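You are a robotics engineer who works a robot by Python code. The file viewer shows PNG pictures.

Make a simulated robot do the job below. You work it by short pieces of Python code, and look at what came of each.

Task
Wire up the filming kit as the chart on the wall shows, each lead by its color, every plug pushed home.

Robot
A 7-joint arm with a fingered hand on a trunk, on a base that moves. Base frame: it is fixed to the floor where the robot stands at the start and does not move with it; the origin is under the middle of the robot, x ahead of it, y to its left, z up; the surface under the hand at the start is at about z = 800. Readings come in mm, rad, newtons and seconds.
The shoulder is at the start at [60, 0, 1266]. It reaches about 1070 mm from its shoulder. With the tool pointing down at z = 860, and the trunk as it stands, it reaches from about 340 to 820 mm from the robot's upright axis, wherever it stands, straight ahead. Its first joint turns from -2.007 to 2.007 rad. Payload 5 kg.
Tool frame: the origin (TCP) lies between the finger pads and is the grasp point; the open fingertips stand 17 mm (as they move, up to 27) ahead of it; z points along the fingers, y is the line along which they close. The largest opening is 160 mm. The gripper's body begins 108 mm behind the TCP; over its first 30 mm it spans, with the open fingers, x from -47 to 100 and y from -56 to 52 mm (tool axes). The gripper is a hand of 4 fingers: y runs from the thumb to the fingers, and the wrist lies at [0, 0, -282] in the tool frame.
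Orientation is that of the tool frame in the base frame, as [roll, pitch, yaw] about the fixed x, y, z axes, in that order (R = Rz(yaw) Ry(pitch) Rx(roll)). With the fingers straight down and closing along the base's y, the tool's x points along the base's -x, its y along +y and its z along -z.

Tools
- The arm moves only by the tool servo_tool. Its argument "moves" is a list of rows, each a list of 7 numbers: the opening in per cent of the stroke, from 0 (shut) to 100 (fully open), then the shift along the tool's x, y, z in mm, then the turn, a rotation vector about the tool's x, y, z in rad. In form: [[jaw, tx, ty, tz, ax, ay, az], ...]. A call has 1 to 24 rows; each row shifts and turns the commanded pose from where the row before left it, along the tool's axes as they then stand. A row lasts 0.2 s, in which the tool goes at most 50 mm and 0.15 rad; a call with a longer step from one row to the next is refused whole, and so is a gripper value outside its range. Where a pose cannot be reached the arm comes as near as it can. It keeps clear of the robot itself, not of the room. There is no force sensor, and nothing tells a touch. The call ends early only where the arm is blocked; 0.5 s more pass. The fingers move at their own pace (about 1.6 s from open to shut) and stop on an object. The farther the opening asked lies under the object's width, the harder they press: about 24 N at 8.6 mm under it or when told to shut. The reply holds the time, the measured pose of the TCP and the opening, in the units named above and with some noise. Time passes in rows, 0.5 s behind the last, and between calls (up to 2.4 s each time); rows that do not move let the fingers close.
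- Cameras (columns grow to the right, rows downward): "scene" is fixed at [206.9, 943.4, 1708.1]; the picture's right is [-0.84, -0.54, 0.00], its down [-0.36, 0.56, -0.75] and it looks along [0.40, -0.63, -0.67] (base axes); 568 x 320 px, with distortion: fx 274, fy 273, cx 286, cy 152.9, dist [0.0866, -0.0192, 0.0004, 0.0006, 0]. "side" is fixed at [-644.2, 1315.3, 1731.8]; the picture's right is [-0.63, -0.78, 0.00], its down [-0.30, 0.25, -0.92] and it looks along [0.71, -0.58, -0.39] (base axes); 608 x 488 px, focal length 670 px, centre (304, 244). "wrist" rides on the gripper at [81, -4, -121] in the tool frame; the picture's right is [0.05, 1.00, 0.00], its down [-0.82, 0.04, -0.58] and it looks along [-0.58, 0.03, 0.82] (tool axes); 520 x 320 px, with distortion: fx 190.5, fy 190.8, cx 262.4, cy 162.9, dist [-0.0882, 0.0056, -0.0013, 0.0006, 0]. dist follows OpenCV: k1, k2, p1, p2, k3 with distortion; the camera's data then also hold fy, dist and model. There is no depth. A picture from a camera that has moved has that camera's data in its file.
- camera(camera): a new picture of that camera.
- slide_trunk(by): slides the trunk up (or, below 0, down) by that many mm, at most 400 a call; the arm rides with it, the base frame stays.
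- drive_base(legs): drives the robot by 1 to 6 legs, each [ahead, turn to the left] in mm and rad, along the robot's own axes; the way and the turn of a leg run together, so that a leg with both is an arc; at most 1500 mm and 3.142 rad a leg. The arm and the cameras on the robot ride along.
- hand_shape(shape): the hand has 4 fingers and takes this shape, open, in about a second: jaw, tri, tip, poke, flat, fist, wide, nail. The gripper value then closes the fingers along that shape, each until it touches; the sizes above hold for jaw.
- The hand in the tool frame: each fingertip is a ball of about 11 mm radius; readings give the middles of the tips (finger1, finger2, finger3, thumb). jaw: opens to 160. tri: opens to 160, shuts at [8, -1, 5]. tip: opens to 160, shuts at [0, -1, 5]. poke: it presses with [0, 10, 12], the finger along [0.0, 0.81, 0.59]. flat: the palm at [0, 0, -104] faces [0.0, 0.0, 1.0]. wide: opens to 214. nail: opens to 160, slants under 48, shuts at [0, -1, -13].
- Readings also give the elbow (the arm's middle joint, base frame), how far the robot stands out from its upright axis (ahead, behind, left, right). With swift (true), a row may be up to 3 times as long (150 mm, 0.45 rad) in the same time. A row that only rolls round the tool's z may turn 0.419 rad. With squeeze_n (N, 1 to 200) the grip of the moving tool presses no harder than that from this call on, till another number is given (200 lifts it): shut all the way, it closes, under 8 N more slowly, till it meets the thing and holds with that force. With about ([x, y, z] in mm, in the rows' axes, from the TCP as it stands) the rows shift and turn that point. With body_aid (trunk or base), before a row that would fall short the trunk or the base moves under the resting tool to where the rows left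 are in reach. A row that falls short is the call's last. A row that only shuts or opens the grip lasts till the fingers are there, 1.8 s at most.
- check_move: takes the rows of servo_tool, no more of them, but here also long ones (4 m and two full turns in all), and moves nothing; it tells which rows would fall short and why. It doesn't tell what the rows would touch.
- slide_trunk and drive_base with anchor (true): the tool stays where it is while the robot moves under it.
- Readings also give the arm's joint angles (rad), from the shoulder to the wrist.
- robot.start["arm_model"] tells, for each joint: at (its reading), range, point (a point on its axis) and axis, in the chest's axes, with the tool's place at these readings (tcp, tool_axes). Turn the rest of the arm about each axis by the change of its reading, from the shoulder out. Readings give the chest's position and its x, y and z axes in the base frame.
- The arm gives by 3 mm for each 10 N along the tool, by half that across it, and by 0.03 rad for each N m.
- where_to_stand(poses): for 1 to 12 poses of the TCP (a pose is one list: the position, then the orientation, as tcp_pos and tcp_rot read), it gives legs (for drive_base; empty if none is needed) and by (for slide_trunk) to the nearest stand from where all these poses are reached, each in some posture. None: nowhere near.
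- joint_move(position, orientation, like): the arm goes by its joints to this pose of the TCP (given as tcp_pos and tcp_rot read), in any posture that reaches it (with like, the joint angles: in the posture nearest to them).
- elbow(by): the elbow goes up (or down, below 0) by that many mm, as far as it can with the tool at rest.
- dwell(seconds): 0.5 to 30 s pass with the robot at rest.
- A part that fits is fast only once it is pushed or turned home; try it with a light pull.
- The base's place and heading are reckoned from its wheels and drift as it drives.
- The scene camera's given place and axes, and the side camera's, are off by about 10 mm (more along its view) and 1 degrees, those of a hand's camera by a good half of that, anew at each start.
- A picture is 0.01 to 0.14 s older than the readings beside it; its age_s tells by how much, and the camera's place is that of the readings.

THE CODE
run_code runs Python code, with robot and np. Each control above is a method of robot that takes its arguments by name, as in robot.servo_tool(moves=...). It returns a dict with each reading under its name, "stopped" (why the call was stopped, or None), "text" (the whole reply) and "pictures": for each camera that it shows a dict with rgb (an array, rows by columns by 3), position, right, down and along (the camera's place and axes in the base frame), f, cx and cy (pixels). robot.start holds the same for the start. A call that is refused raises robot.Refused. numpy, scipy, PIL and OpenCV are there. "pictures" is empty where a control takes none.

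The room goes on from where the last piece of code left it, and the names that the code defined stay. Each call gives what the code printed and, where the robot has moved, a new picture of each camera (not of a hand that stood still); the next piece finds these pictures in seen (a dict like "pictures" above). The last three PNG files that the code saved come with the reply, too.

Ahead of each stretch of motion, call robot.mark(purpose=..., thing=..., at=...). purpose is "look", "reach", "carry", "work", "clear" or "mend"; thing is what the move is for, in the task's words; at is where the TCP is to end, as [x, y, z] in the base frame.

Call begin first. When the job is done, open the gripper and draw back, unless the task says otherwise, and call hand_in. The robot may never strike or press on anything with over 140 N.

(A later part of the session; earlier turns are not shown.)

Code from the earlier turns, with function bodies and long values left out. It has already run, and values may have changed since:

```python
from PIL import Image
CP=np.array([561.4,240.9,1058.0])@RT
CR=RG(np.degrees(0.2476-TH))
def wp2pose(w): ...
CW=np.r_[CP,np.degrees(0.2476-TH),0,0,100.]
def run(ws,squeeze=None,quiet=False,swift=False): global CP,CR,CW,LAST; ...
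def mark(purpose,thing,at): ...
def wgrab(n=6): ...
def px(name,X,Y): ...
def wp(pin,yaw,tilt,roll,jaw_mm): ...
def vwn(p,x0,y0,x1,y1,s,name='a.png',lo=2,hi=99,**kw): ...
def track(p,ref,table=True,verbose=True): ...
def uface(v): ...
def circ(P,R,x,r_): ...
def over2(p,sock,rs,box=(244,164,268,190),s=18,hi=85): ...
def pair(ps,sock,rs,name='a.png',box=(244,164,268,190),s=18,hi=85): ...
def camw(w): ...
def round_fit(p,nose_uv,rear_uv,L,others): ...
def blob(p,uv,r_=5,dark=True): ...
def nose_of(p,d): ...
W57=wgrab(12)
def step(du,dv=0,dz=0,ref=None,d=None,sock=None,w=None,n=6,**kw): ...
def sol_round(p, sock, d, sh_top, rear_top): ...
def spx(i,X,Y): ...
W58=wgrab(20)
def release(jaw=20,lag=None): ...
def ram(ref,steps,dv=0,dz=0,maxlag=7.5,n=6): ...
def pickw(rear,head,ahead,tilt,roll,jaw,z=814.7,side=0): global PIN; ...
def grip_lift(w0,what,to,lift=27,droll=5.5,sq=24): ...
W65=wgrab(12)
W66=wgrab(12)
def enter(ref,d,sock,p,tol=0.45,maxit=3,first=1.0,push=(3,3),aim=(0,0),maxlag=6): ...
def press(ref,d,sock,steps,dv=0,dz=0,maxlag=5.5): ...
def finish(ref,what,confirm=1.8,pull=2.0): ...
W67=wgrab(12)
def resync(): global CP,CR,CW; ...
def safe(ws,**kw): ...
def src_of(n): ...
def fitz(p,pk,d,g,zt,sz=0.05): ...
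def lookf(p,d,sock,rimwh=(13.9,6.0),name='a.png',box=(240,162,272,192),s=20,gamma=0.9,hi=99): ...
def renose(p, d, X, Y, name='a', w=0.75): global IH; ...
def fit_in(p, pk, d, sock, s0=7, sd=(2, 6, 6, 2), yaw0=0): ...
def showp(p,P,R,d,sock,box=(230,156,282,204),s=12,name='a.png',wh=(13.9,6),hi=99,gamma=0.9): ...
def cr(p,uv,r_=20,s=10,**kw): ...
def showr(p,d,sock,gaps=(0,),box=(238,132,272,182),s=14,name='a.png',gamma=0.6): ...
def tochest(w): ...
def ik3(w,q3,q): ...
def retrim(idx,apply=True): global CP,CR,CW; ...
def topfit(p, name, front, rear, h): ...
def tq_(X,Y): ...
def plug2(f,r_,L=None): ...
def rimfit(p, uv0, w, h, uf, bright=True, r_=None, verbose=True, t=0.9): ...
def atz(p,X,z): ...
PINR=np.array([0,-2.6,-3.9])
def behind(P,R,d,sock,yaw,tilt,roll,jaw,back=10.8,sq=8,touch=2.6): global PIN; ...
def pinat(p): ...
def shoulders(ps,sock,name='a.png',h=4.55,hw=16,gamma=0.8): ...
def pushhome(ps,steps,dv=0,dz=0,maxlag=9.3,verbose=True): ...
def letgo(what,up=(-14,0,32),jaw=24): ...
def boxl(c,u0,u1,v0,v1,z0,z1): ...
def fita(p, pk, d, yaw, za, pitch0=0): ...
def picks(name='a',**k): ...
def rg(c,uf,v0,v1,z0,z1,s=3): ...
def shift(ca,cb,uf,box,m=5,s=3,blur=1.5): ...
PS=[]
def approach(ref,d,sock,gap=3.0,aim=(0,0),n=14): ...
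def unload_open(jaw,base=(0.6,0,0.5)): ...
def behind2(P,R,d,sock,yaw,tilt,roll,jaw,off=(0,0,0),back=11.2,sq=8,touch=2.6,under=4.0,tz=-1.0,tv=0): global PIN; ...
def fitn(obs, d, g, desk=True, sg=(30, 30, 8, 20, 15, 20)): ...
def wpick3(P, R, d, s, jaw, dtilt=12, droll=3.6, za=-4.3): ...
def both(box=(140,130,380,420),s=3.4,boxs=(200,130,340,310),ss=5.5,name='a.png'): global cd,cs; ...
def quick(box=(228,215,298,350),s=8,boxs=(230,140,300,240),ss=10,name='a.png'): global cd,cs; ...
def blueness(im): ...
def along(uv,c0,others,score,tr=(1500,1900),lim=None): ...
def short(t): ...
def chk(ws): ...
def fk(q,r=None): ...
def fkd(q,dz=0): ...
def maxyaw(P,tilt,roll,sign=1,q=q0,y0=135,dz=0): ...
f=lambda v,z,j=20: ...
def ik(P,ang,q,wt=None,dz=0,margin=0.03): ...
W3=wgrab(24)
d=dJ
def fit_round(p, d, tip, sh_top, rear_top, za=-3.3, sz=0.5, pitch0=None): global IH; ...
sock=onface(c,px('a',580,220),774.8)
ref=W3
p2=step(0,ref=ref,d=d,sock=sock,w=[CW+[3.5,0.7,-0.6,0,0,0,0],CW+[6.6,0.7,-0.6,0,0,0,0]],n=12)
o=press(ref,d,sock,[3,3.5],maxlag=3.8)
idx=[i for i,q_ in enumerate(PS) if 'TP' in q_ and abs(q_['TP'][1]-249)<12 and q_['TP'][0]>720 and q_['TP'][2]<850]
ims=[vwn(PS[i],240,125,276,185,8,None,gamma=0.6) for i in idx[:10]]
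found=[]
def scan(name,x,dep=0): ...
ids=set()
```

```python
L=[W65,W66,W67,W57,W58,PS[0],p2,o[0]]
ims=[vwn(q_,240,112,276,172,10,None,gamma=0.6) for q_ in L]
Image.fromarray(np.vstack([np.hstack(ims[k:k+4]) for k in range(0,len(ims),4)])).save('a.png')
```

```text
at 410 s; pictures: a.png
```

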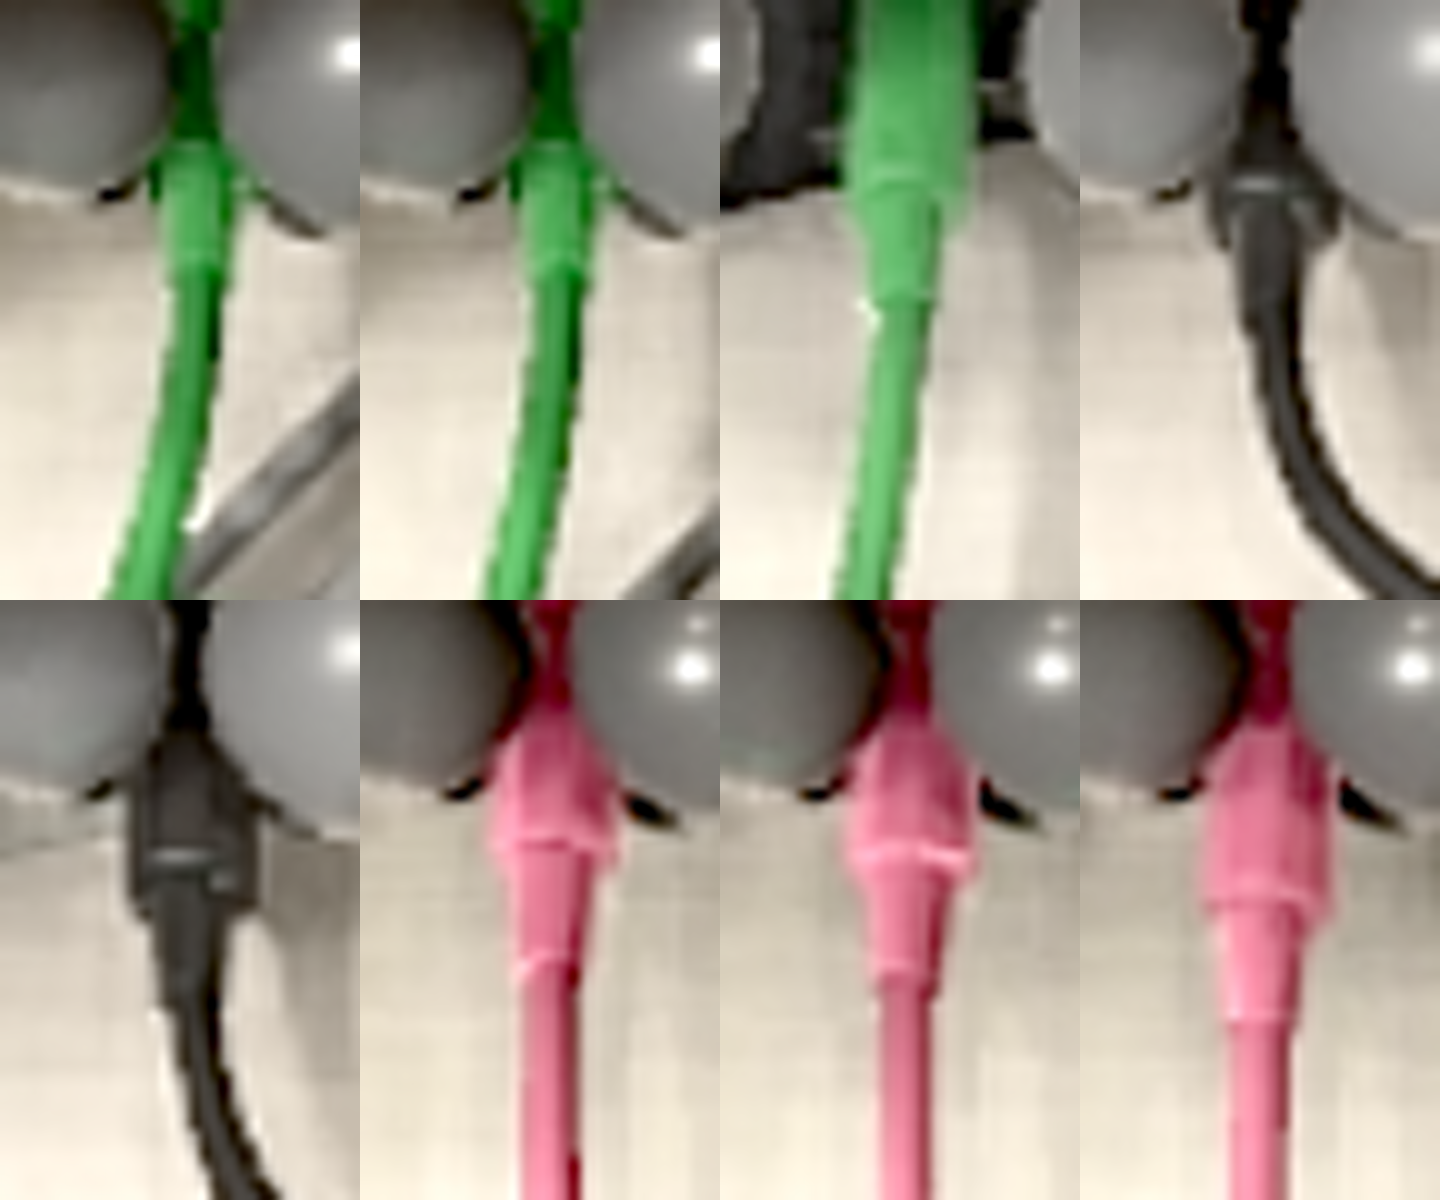

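```python
L=[W65,W66,W67,W3,PS[0],p2,o[0],o[1]]
ims=[vwn(q_,240,166,276,216,10,None,gamma=0.6,hi=97) for q_ in L]
Image.fromarray(np.vstack([np.hstack(ims[k:k+4]) for k in range(0,len(ims),4)])).save('a.png')
```

```text
at 410 s; pictures: a.png
```

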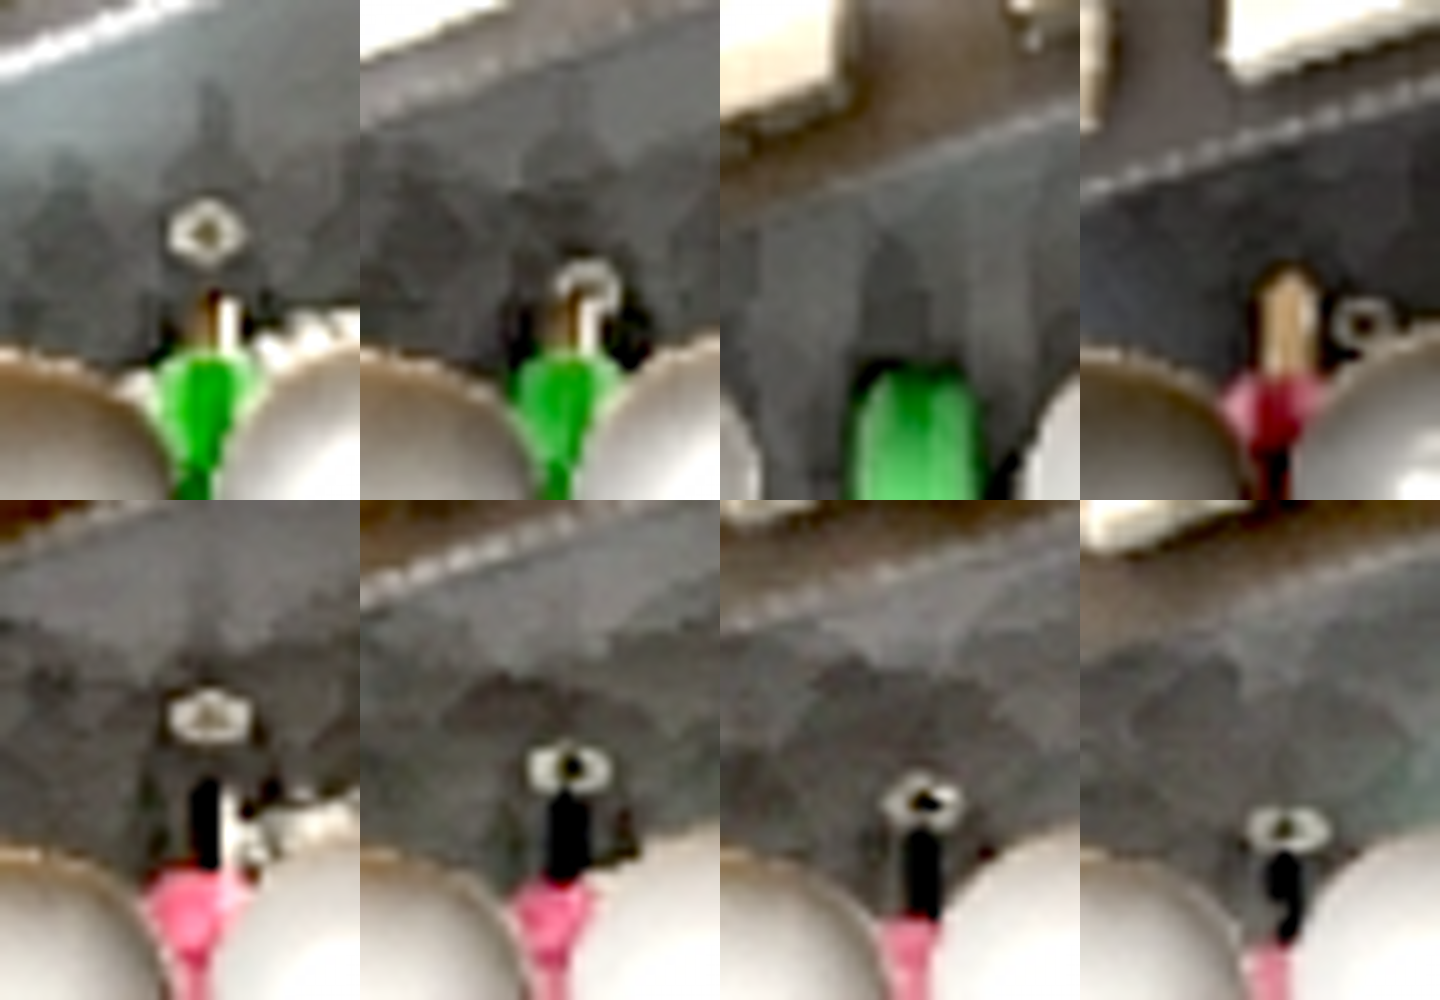

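```python
p3=wgrab(24); track(p3,ref)
ims=[vwn(q_,246,y0,270,y0+24,24,None,gamma=0.8,hi=80,lo=0) for q_,y0 in ((p3,166),(PS[0],173),(W3,173))]
Image.fromarray(np.hstack(ims)).save('a.png')
np.set_printoptions(linewidth=200)
print(p3['img'][168:188,250:266].mean(2)[::-1,::-1].round().astype(int))
print(PS[0]['img'][176:198,250:266].mean(2)[::-1,::-1].round().astype(int))
```

```text
track [-1.01 -1.48  1.13] [-0.05 -0.43 -0.22] sd [0.16 0.25 0.24] n 5 5 res 0.06
[[21 21 22 23 22 22 22 22 21 21 21 22 23 24 24 24]
 [22 22 22 21 23 23 23 22 21 21 21 22 24 24 24 24]
 [23 23 23 23 22 23 22 23 24 25 21 24 24 23 22 22]
 [22 22 23 23 23 23 23 32 39 36 26 36 44 35 23 21]
 [22 21 21 22 21 21 23 37 38 26 16 28 41 43 34 21]
 [21 21 20 19 18 17 21 34 33 20 17 28 38 43 37 20]
 [21 21 21 20 17 16 15 26 32 30 33 45 44 34 23 18]
 [22 22 22 21 18 18 16 21 22 17  7 18 19 17 17 19]
 [23 22 22 20 17 19 18 21 17  9  4  9 17 18 17 19]
 [24 22 20 19 17 18 20 21 15  6  5  9 17 19 20 29]
 [28 27 24 20 19 20 21 21 16  8  6 10 18 23 30 44]
 [30 32 29 24 20 21 22 22 18 11  9 11 18 30 44 56]
 [28 29 32 31 23 22 24 24 22 18 15 12 18 38 54 56]
 [31 29 30 32 31 24 25 25 24 22 17  9 24 45 58 58]
 [35 31 29 30 32 35 28 26 25 20  7  7 37 54 59 60]
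 [39 34 31 30 31 38 27 26 25 19  4 16 46 60 61 62]
 [42 38 35 31 30 35 29 29 29 25 19 36 56 62 63 64]
 [44 41 37 34 30 31 40 40 38 38 41 58 62 64 64 65]
 [47 44 40 35 32 31 50 48 43 41 42 59 64 64 65 66]
 [48 45 42 39 34 30 41 43 42 43 45 59 64 65 66 67]]
[[28 28 28 29 31 27 28 28 26 27 25 26 27 28 28 29]
 [30 30 28 27 27 27 25 24 27 33 44 47 35 29 28 28]
 [30 29 28 27 27 27 25 37 46 46 41 45 45 49 43 29]
 [29 28 28 28 28 28 26 44 53 45 34 38 43 53 48 27]
 [28 28 28 28 28 27 25 41 47 39 36 37 38 46 42 25]
 [29 29 29 29 29 26 24 29 39 46 42 46 47 44 35 24]
 [29 30 30 30 29 26 24 26 27 28 30 30 30 30 28 25]
 [30 30 29 29 27 26 27 27 26 25 26 26 27 28 28 27]
 [29 29 30 29 27 27 27 27 26 26 27 26 26 27 28 28]
 [30 30 30 29 25 26 28 28 27 27 25 25 27 27 27 27]
 [30 30 32 29 24 25 28 28 28 25 20 22 30 30 28 27]
 [30 30 30 28 24 25 27 28 27 22 16 20 41 37 28 27]
 [30 30 28 27 25 25 26 29 27 21 16 20 58 45 24 24]
 [30 31 29 27 26 26 27 29 28 21 16 18 60 46 23 25]
 [31 31 29 26 27 26 26 29 27 21 18 17 65 64 46 44]
 [30 30 28 27 27 24 24 28 27 21 18 18 69 75 63 58]
 [29 28 28 27 26 23 24 28 26 21 15 17 66 64 50 53]
 [29 29 28 27 26 24 26 27 27 24 15 16 60 55 45 58]
 [28 28 28 27 25 25 25 26 26 23 13 14 55 52 35 34]
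 [34 31 29 27 25 25 34 39 42 42 38 40 62 53 33 27]
 [35 34 32 30 27 32 42 48 51 51 53 57 68 63 47 40]
 [32 34 35 35 35 41 46 49 50 51 54 59 70 71 64 57]]
at 410 s; pictures: a.png
```

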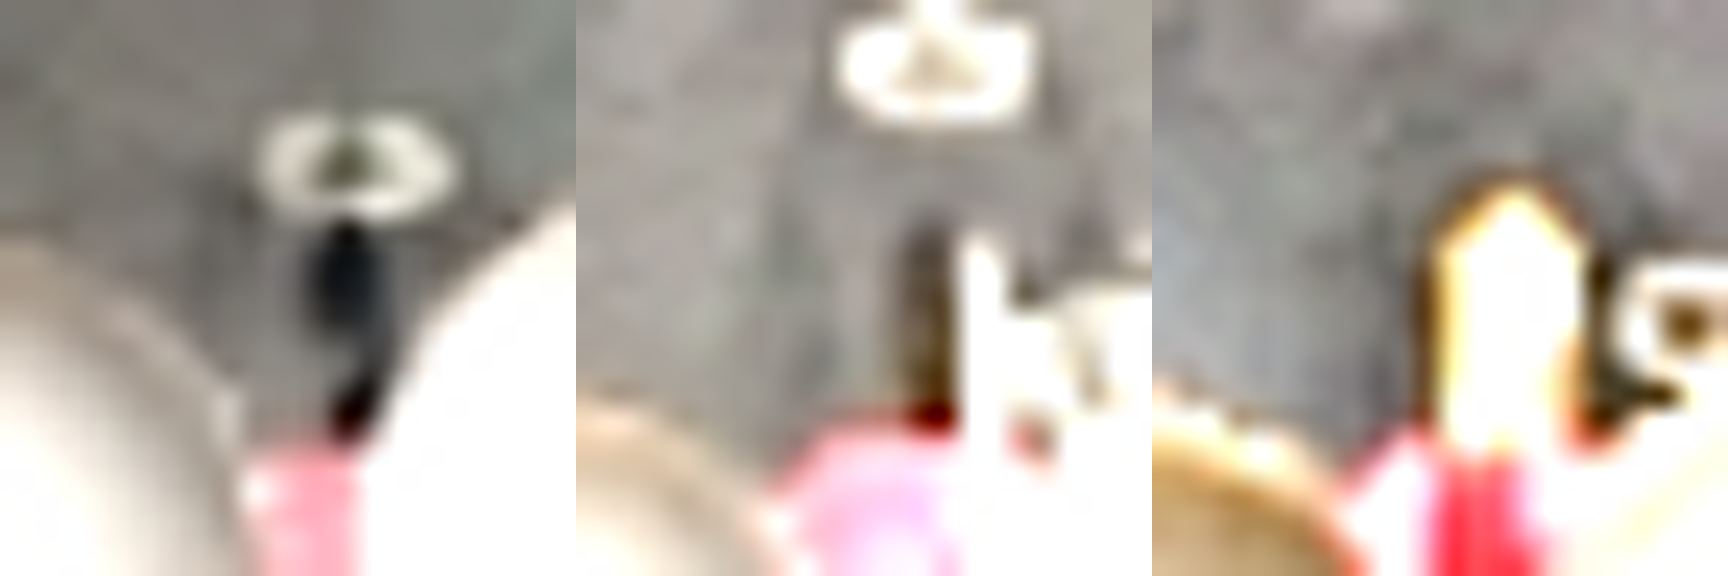

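```python
PIN=PINR.copy(); pin=CP+CR@PIN
w1=wp(pin+[-1.8,0,0],CW[3],CW[4]+0.5,CW[5],0); w2=wp(pin+[-2.0,0,0],CW[3],CW[4]+5.8,CW[5],0)
mark('mend','pink plug into MIXER mic',w2)
run([w1,w2],quiet=True); p4=wgrab(16); track(p4,ref); PS.append(p4)
ims=[vwn(q_,240,140,276,190,16,None,gamma=0.7,hi=90,lo=0) for q_ in (p3,p4)]
Image.fromarray(np.hstack(ims)).save('a.png'); print(CW, p4['tips'])
```

```text
track [ 1.31 -1.7   0.71] [-0.14 -0.2   0.27] sd [0.15 0.23 0.21] n 9 5 res 0.1
[750.79  109.835 819.185   0.816   0.708  28.993   0.   ] [[ 30.2  94.2   3.4]
 [  0.2   9.8 -10.7]
 [-30.2  94.5   4.1]
 [  0.3 -15.  -14.6]]
at 411 s; pictures: scene, wrist, side, a.png
```

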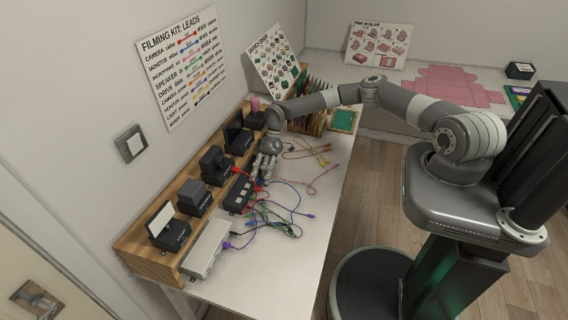

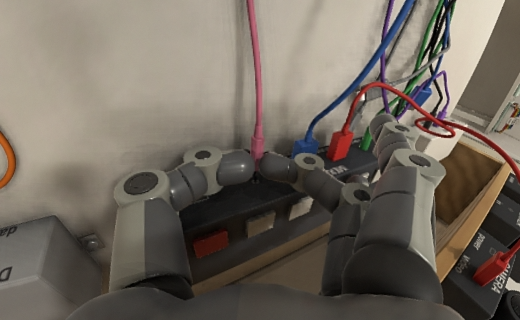

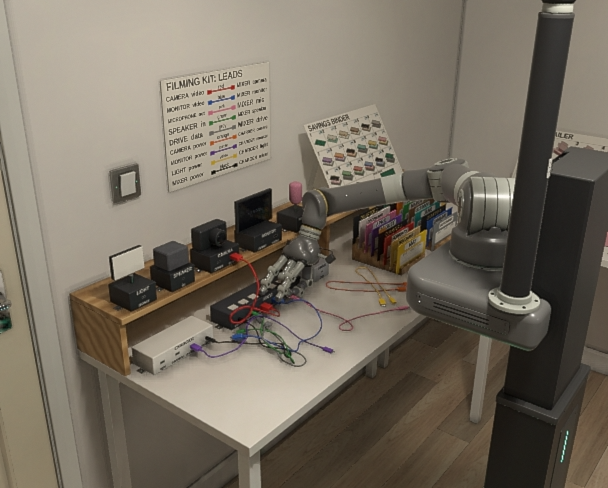

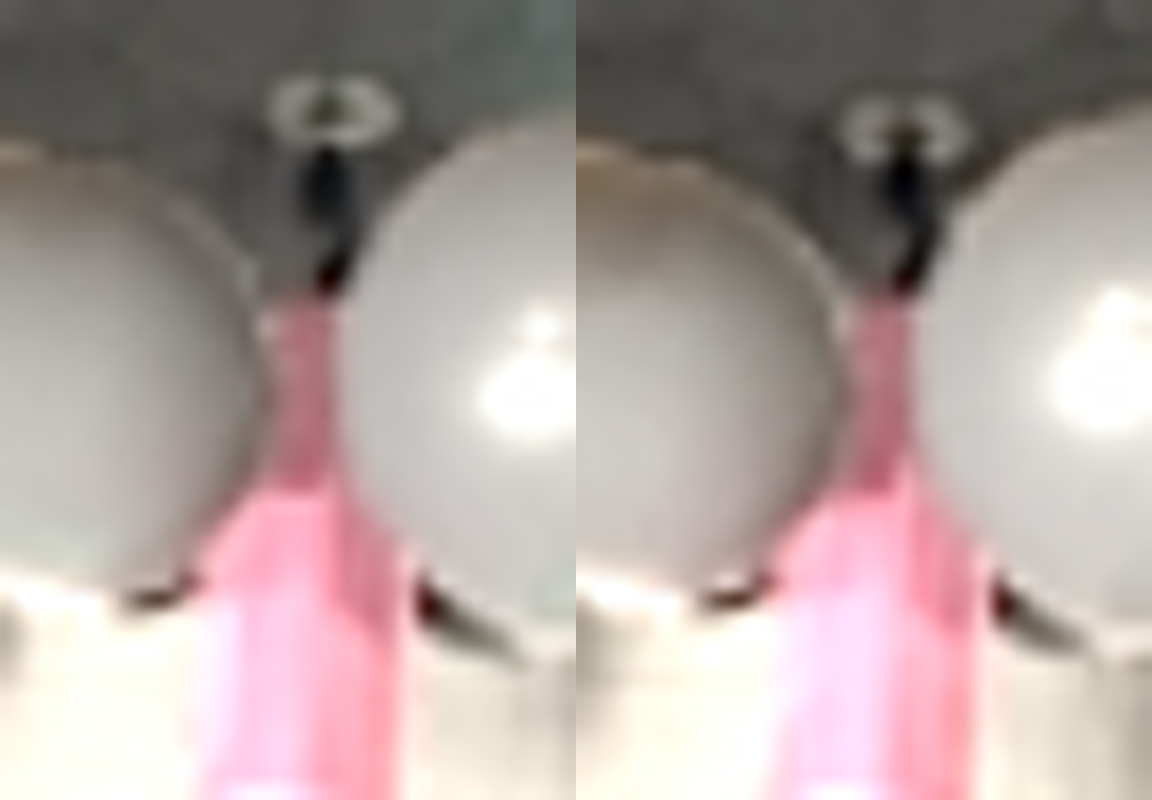

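```python
mark('work','pink plug into MIXER mic',CP+[8,0,0])
w0=CW.copy()
run([w0+[x,0,0,0,0,0,0] for x in (0.3,0.6,1.0,1.5,2.0,2.6,3.2,4.0)],squeeze=24,quiet=True)
p5=wgrab(12); track(p5,ref); PS.append(p5)
ims=[vwn(q_,240,130,276,190,14,None,gamma=0.7,hi=92,lo=0) for q_ in (p4,p5)]
Image.fromarray(np.hstack(ims)).save('a.png'); print(CW, p5['TP'],p5['tips'])
```

```text
track [-0.13 -2.07  1.44] [-0.11 -0.25  0.18] sd [0.16 0.27 0.24] n 8 4 res 0.14
[754.79  109.835 819.185   0.816   0.708  28.993   0.   ] [754.659 107.76  820.628] [[ 30.4  95.1   3.8]
 [  0.2   9.8 -10.7]
 [-30.2  94.5   4.1]
 [  0.3 -15.  -14.6]]
at 412 s; pictures: scene, wrist, side, a.png
```

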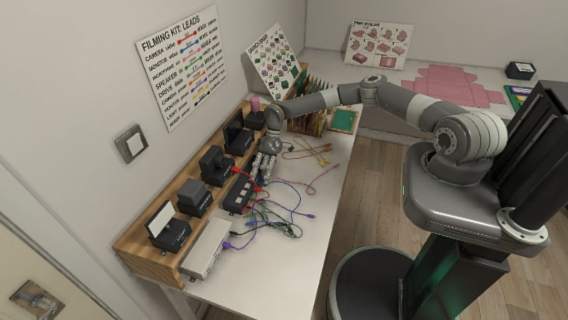

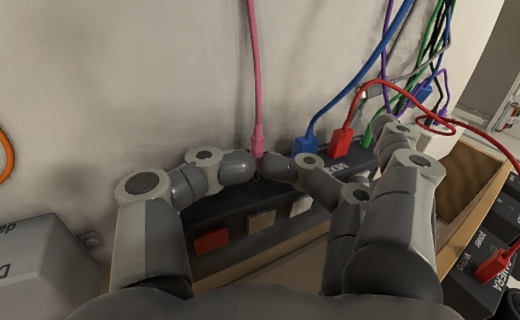

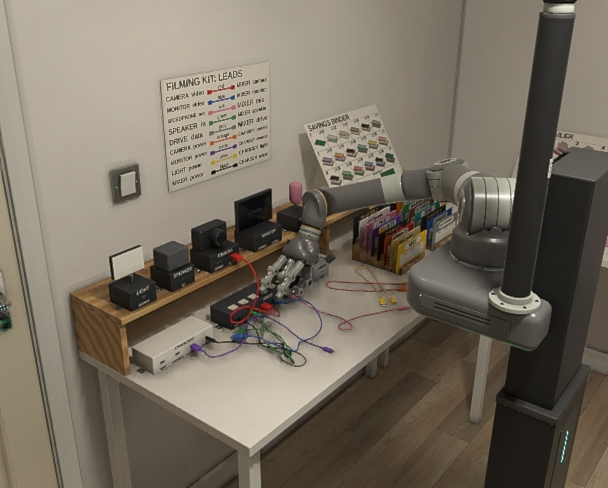

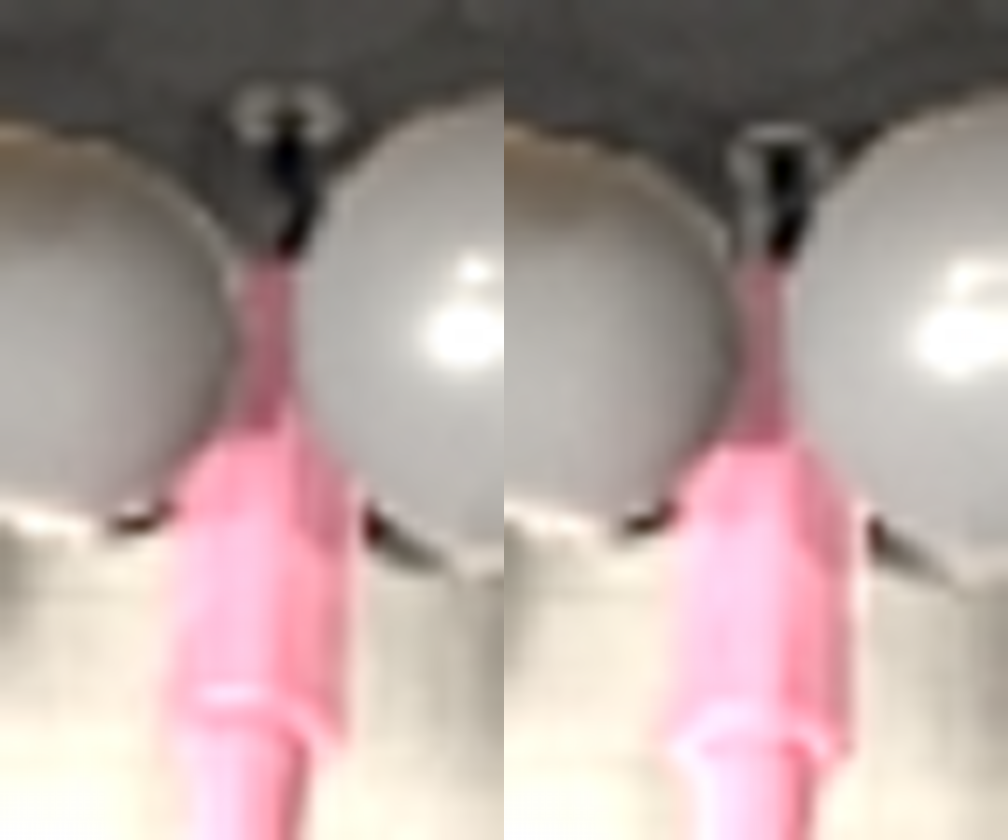

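```python
o=ram(ref,[3.5,3.5],maxlag=4.5,n=10)
ims=[vwn(q_,240,130,276,190,14,None,gamma=0.7,hi=92,lo=0) for q_ in [p5]+o]
Image.fromarray(np.hstack(ims)).save('a.png'); print(CW, o[-1]['tips'])
```

```text
TP [756.73 107.98 820.97] lag [-1.56 -1.85  1.78] rot [-0.13 -0.17  0.09] w 0.0 9.8 -15.0
TP [759.36 108.12 820.94] lag [-2.42 -1.72  1.75] rot [-0.   -0.2  -0.29] w 0.0 9.8 -15.0
[761.79  109.835 819.185   0.816   0.708  28.993   0.   ] [[ 30.4  95.1   3.8]
 [  0.2   9.8 -10.7]
 [-30.2  94.5   4.1]
 [  0.3 -15.  -14.6]]
at 414 s; pictures: scene, wrist, side, a.png
```

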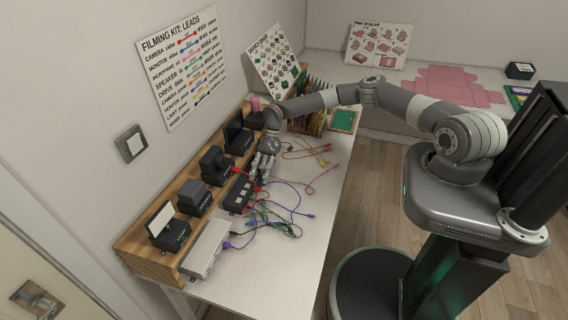

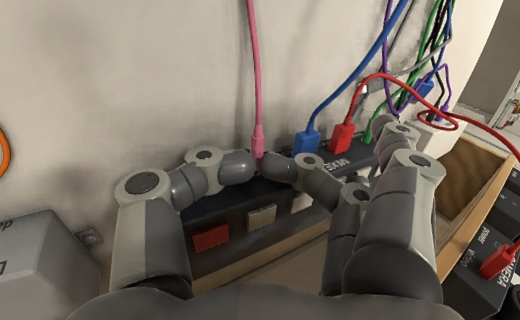

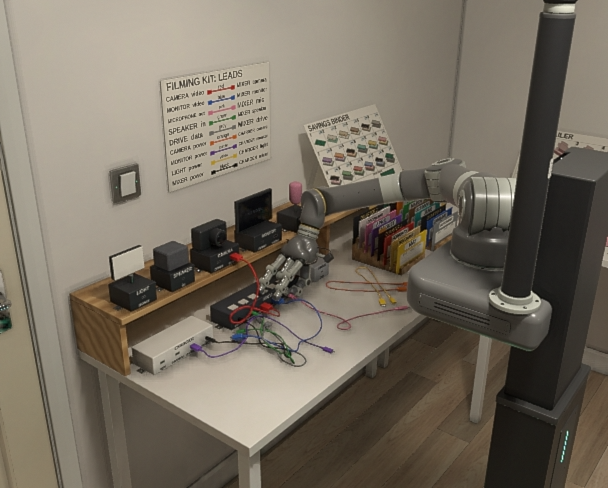

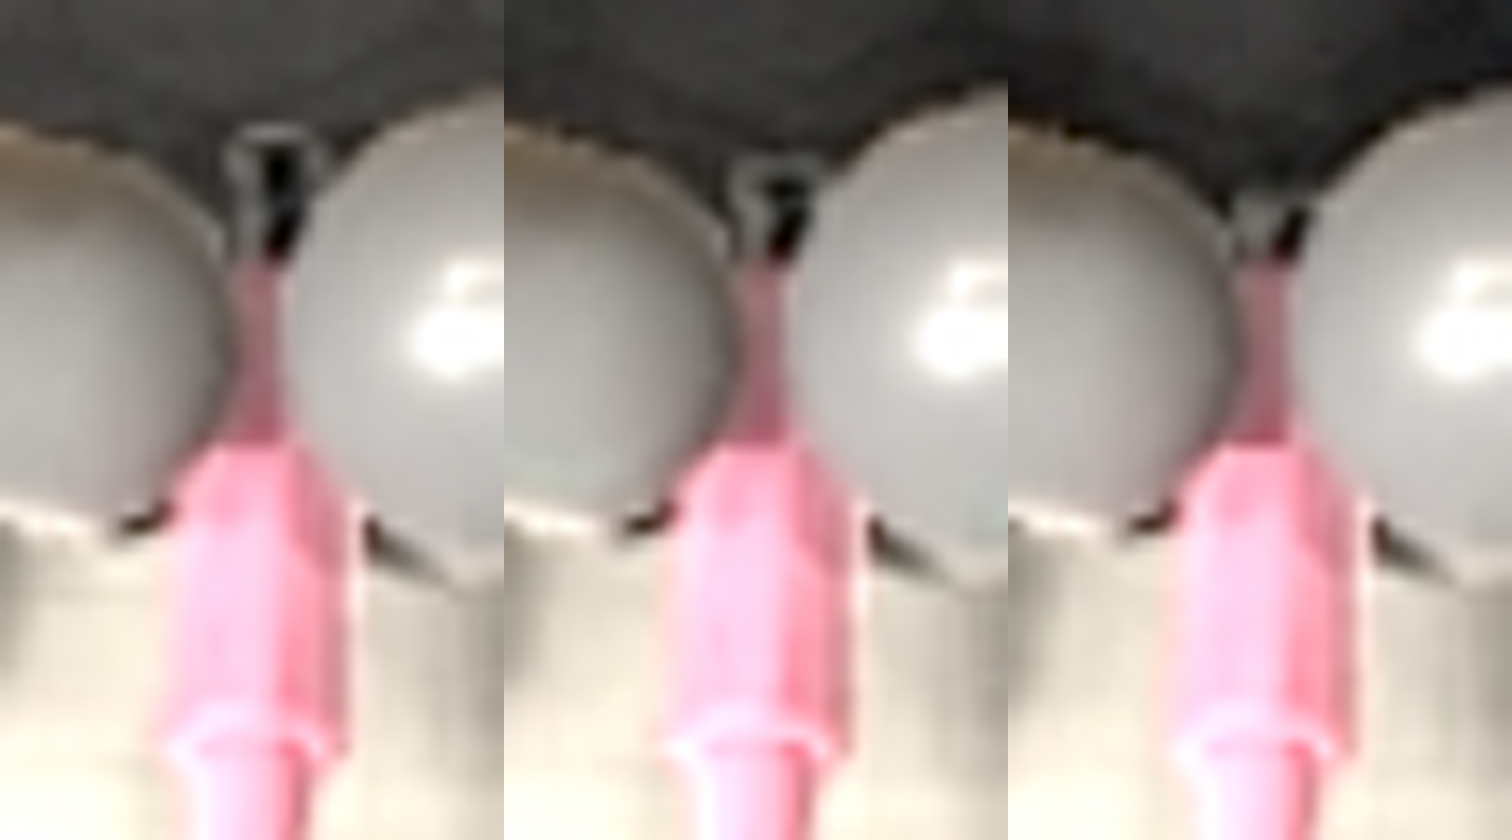

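```python
PIN=PINR.copy()
w0=CW+[-3.7,0,0.7,0,0,0,0]; w1=w0.copy(); w1[6]=11/1.6
P_,R_,_=wp2pose(w0); pin=P_+R_@PIN
w2=wp(pin+[-5.5,0,0],CW[3],3.5,28,11); w3=wp(pin+[-11,0,0],CW[3],6,27,11); w4=w3.copy(); w4[6]=0
mark('work','pink plug into MIXER mic',w3)
run([(CW+w0)/2,w0,w1,w2,w3],squeeze=200,quiet=True)
p6=wgrab(12); track(p6,ref); PS.append(p6)
vwn(p6,232,130,284,190,14,'a.png',gamma=0.7,hi=92,lo=0)
print(p6['TP'],p6['tips'], p6['TR'].T@(sock+[-26,0,0]-p6['TP']))
```

```text
track [ 1.78 -1.81 -0.79] [-0.09 -0.03  0.13] sd [0.12 0.2  0.13] n 14 3 res 0.09
[749.226 107.939 818.97 ] [[ 29.7 123.5 -15.4]
 [ -0.3  15.9 -11.5]
 [-30.  125.2 -15.1]
 [ -0.2 -17.9 -14. ]] [-0.345 -1.266 -5.449]
at 416 s; pictures: scene, wrist, side, a.png
```

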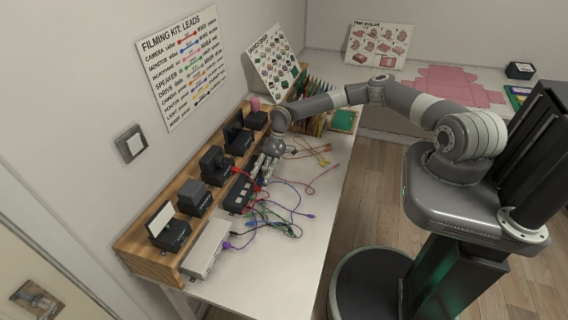

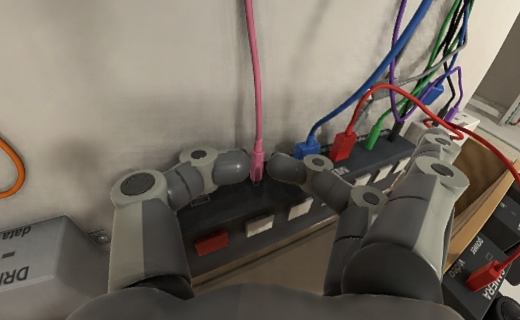

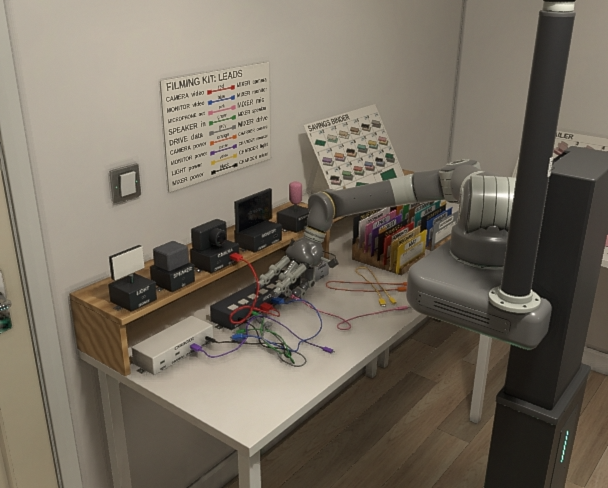

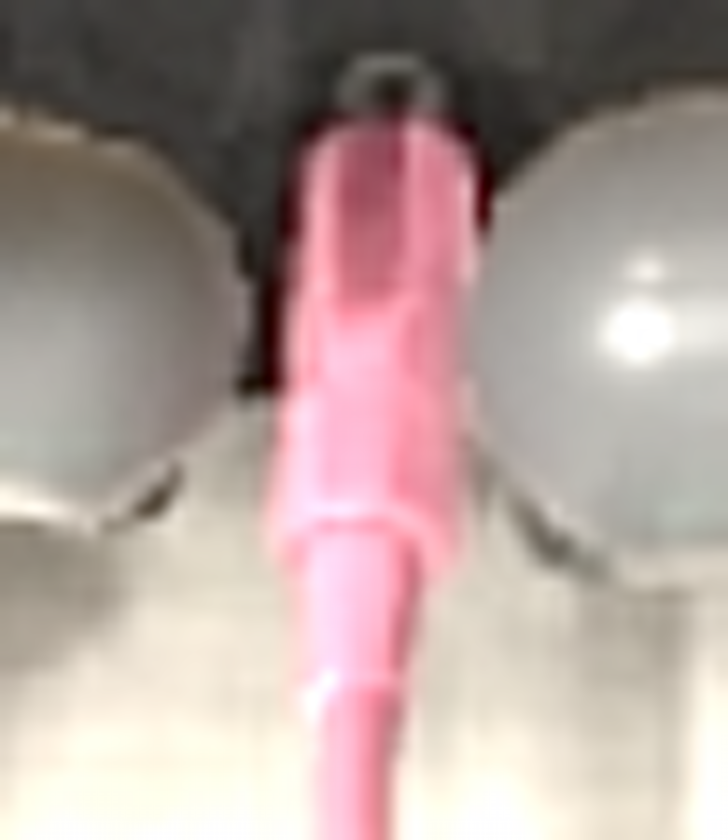

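```python
w0=CW+[0,0.2,1.5,0,0,0,0]; w1=w0.copy(); w1[6]=0
run([w0,w1,w1,w1,w1],squeeze=24,quiet=True)
p7=wgrab(8); track(p7,ref); PS.append(p7)
o=ram(ref,[4,3.5,2.5],maxlag=5.5,n=8)
ims=[vwn(q_,240,130,276,190,11,None,gamma=0.7,hi=92,lo=0) for q_ in [p7]+o]
Image.fromarray(np.hstack(ims)).save('a.png'); print(CW, p7['TP'],o[-1]['tips'])
```

```text
track [ 1.62 -2.15 -1.29] [-0.08 -0.02  0.04] sd [0.11 0.2  0.13] n 15 3 res 0.11
TP [749.72 108.32 820.22] lag [-1.73 -1.63 -1.04] rot [-0.06  0.25 -0.04] w 0.0 9.9 -14.6
TP [751.02 108.63 819.84] lag [-3.93 -1.32 -1.42] rot [-0.04  0.32 -0.05] w 0.0 9.9 -14.6
TP [753.95 108.44 820.11] lag [-3.5  -1.52 -1.15] rot [-0.01  0.33 -0.04] w 0.0 9.9 -14.6
[757.45  109.953 821.261   0.816   6.     27.      0.   ] [749.072 107.8   819.974] [[ 29.7  96.6   5. ]
 [  0.    9.9 -11.8]
 [-30.4  94.7   4. ]
 [  0.4 -14.6 -13.5]]
at 420 s; pictures: scene, wrist, side, a.png
```

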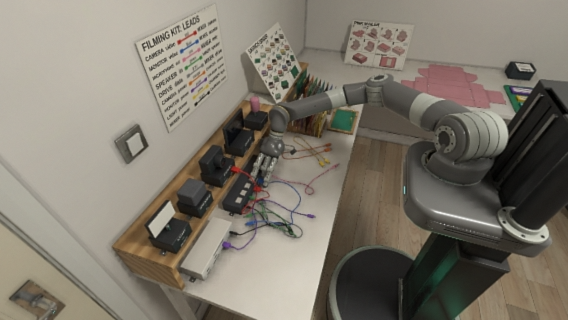

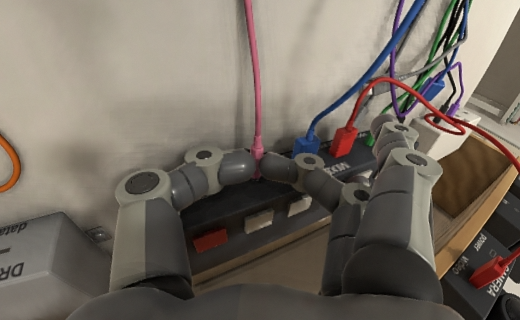

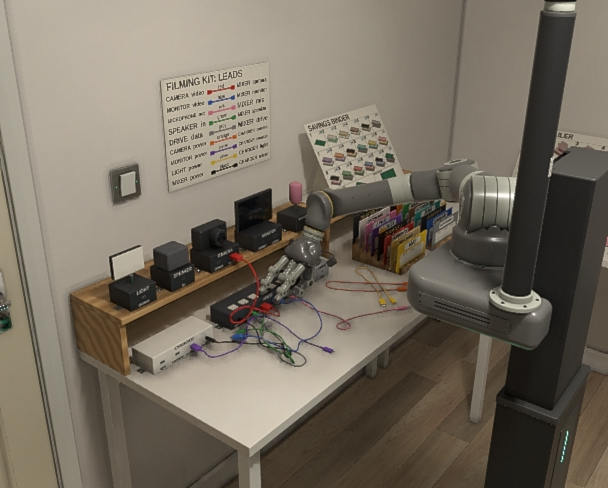

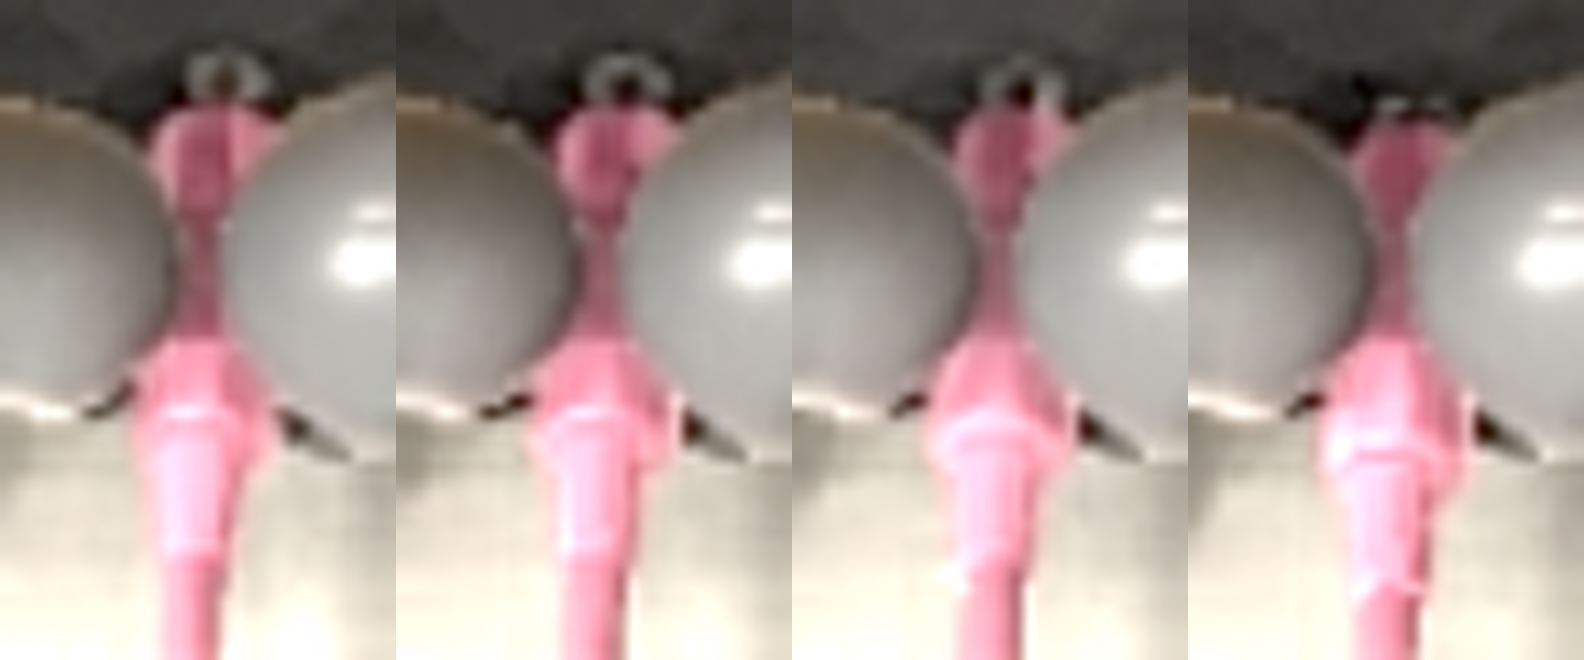

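```python
pl=o[-1]
o=ram(ref,[2.5,2],maxlag=6,n=8)
ims=[vwn(q_,240,130,276,190,14,None,gamma=0.7,hi=92,lo=0) for q_ in [pl]+o]
Image.fromarray(np.hstack(ims)).save('a.png')
```

```text
TP [755.78 108.3  820.26] lag [-4.17 -1.65 -1.  ] rot [ 0.01  0.42 -0.02] w 0.0 9.9 -14.6
TP [757.55 108.39 820.52] lag [-4.4  -1.56 -0.74] rot [ 0.01  0.45 -0.06] w 0.0 9.9 -14.6
at 421 s; pictures: scene, wrist, side, a.png
```

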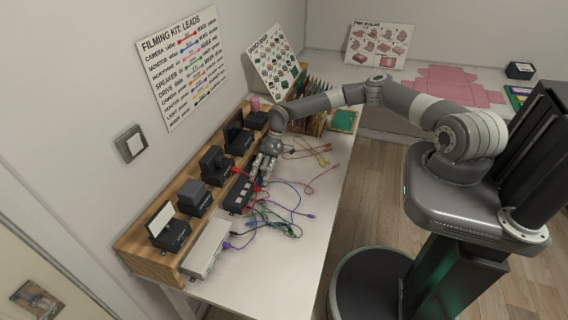

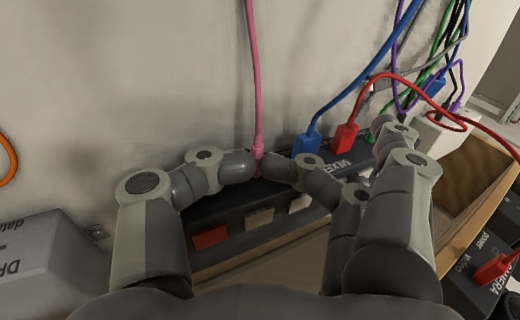

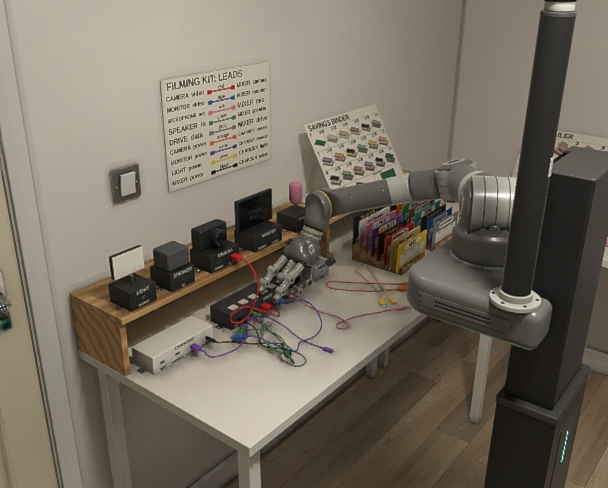

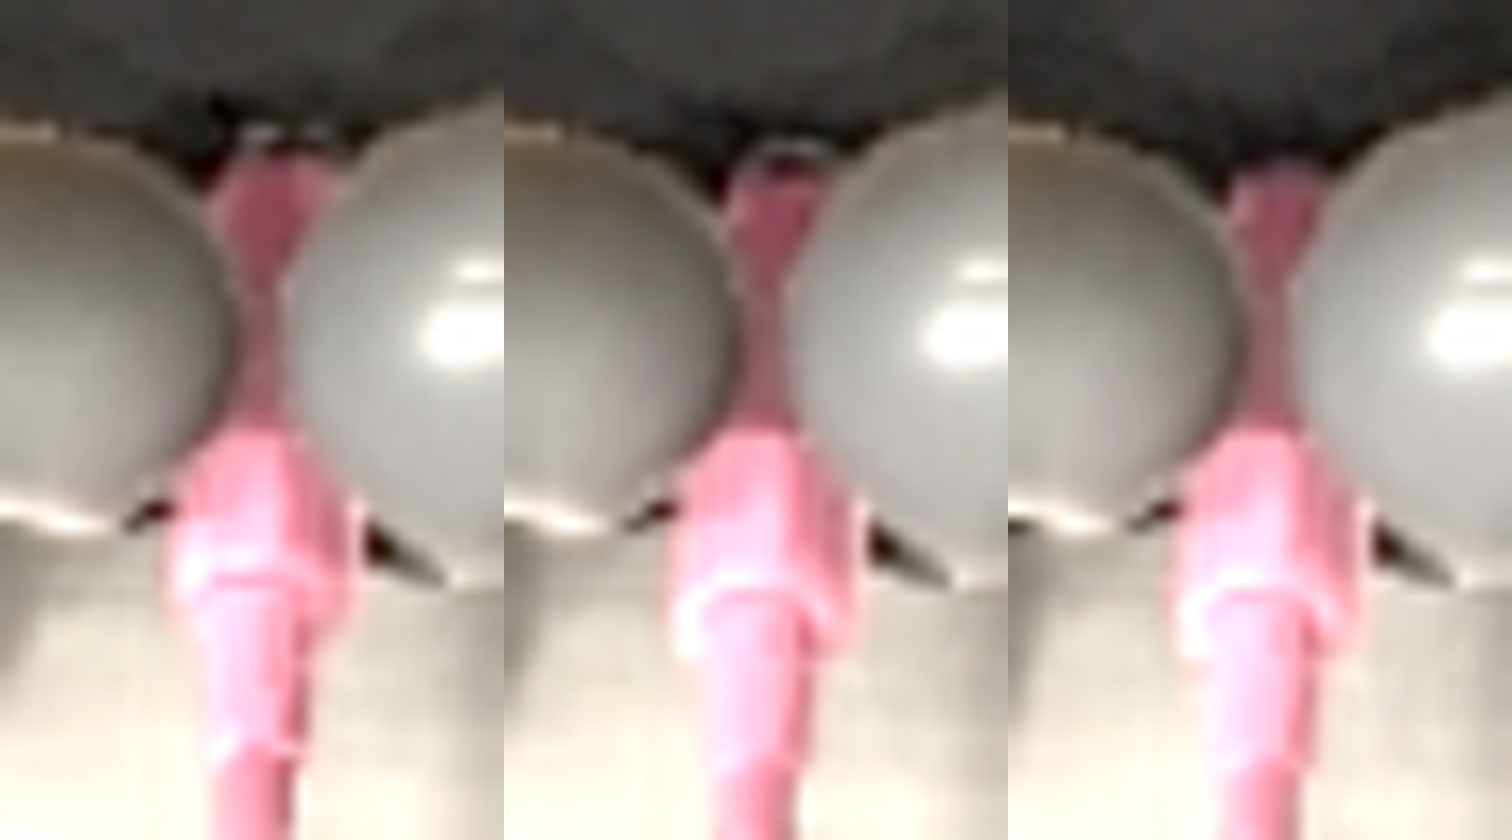

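```python
pl=o[-1]
vwn(pl,240,130,276,190,14,'a.png',gamma=0.7,hi=92,lo=0)
print(sol_round(pl,sock,d,px('a',278,165),px('a',258,575)))
o=ram(ref,[1.8],maxlag=7,n=10)
ims=[vwn(q_,240,130,276,190,14,None,gamma=0.7,hi=92,lo=0) for q_ in [pl]+o]
Image.fromarray(np.hstack(ims)).save('a.png')
```

```text
(array([ 0.6, 10.5, -5. ]), array([-0. , -0.1,  0. ,  0. ]))
TP [759.73 108.5  820.55] lag [-4.02 -1.46 -0.71] rot [-0.02  0.38 -0.07] w 0.0 9.9 -14.6
at 422 s; pictures: scene, wrist, side, a.png
```

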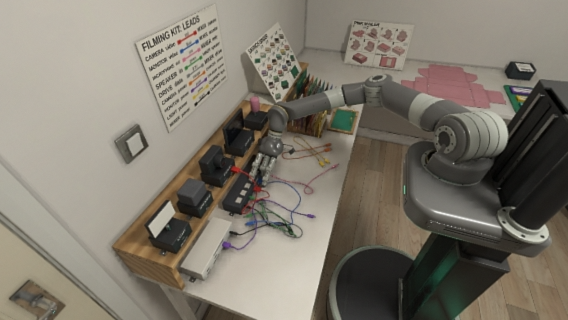

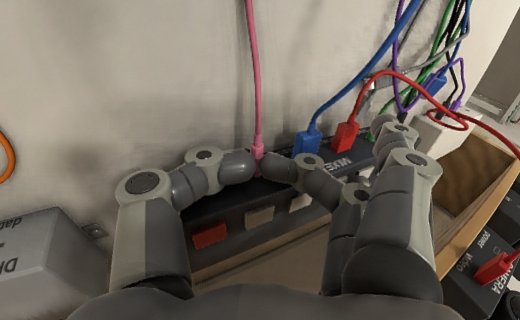

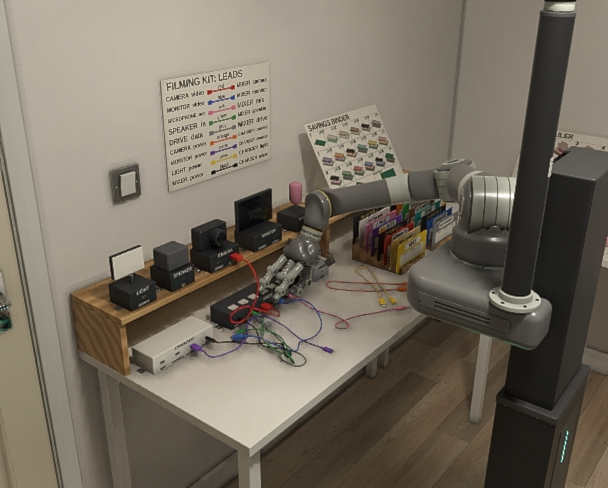

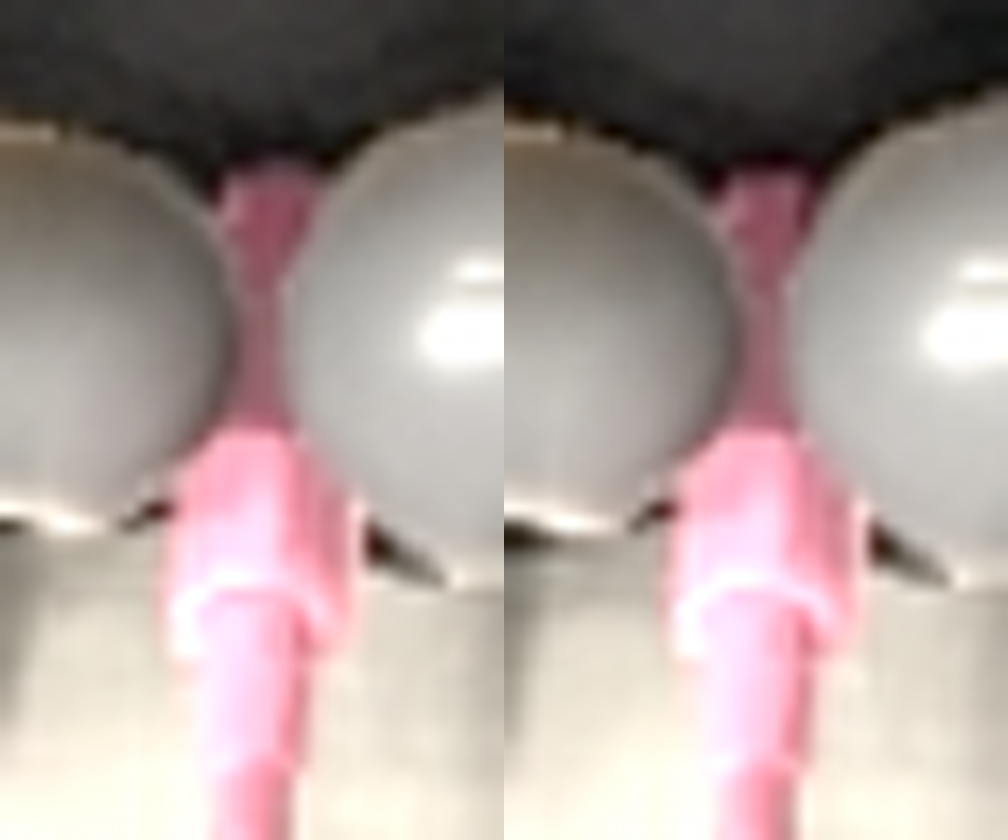

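```python
pl=o[-1]
o=ram(ref,[2.0],maxlag=7,n=10)
ims=[vwn(q_,240,130,276,190,14,None,gamma=0.7,hi=92,lo=0) for q_ in [pl]+o]
Image.fromarray(np.hstack(ims)).save('a.png')
```

```text
TP [760.42 108.37 820.49] lag [-5.33 -1.58 -0.77] rot [ 0.03  0.53 -0.13] w 0.0 9.9 -14.6
at 422 s; pictures: scene, wrist, side, a.png
```

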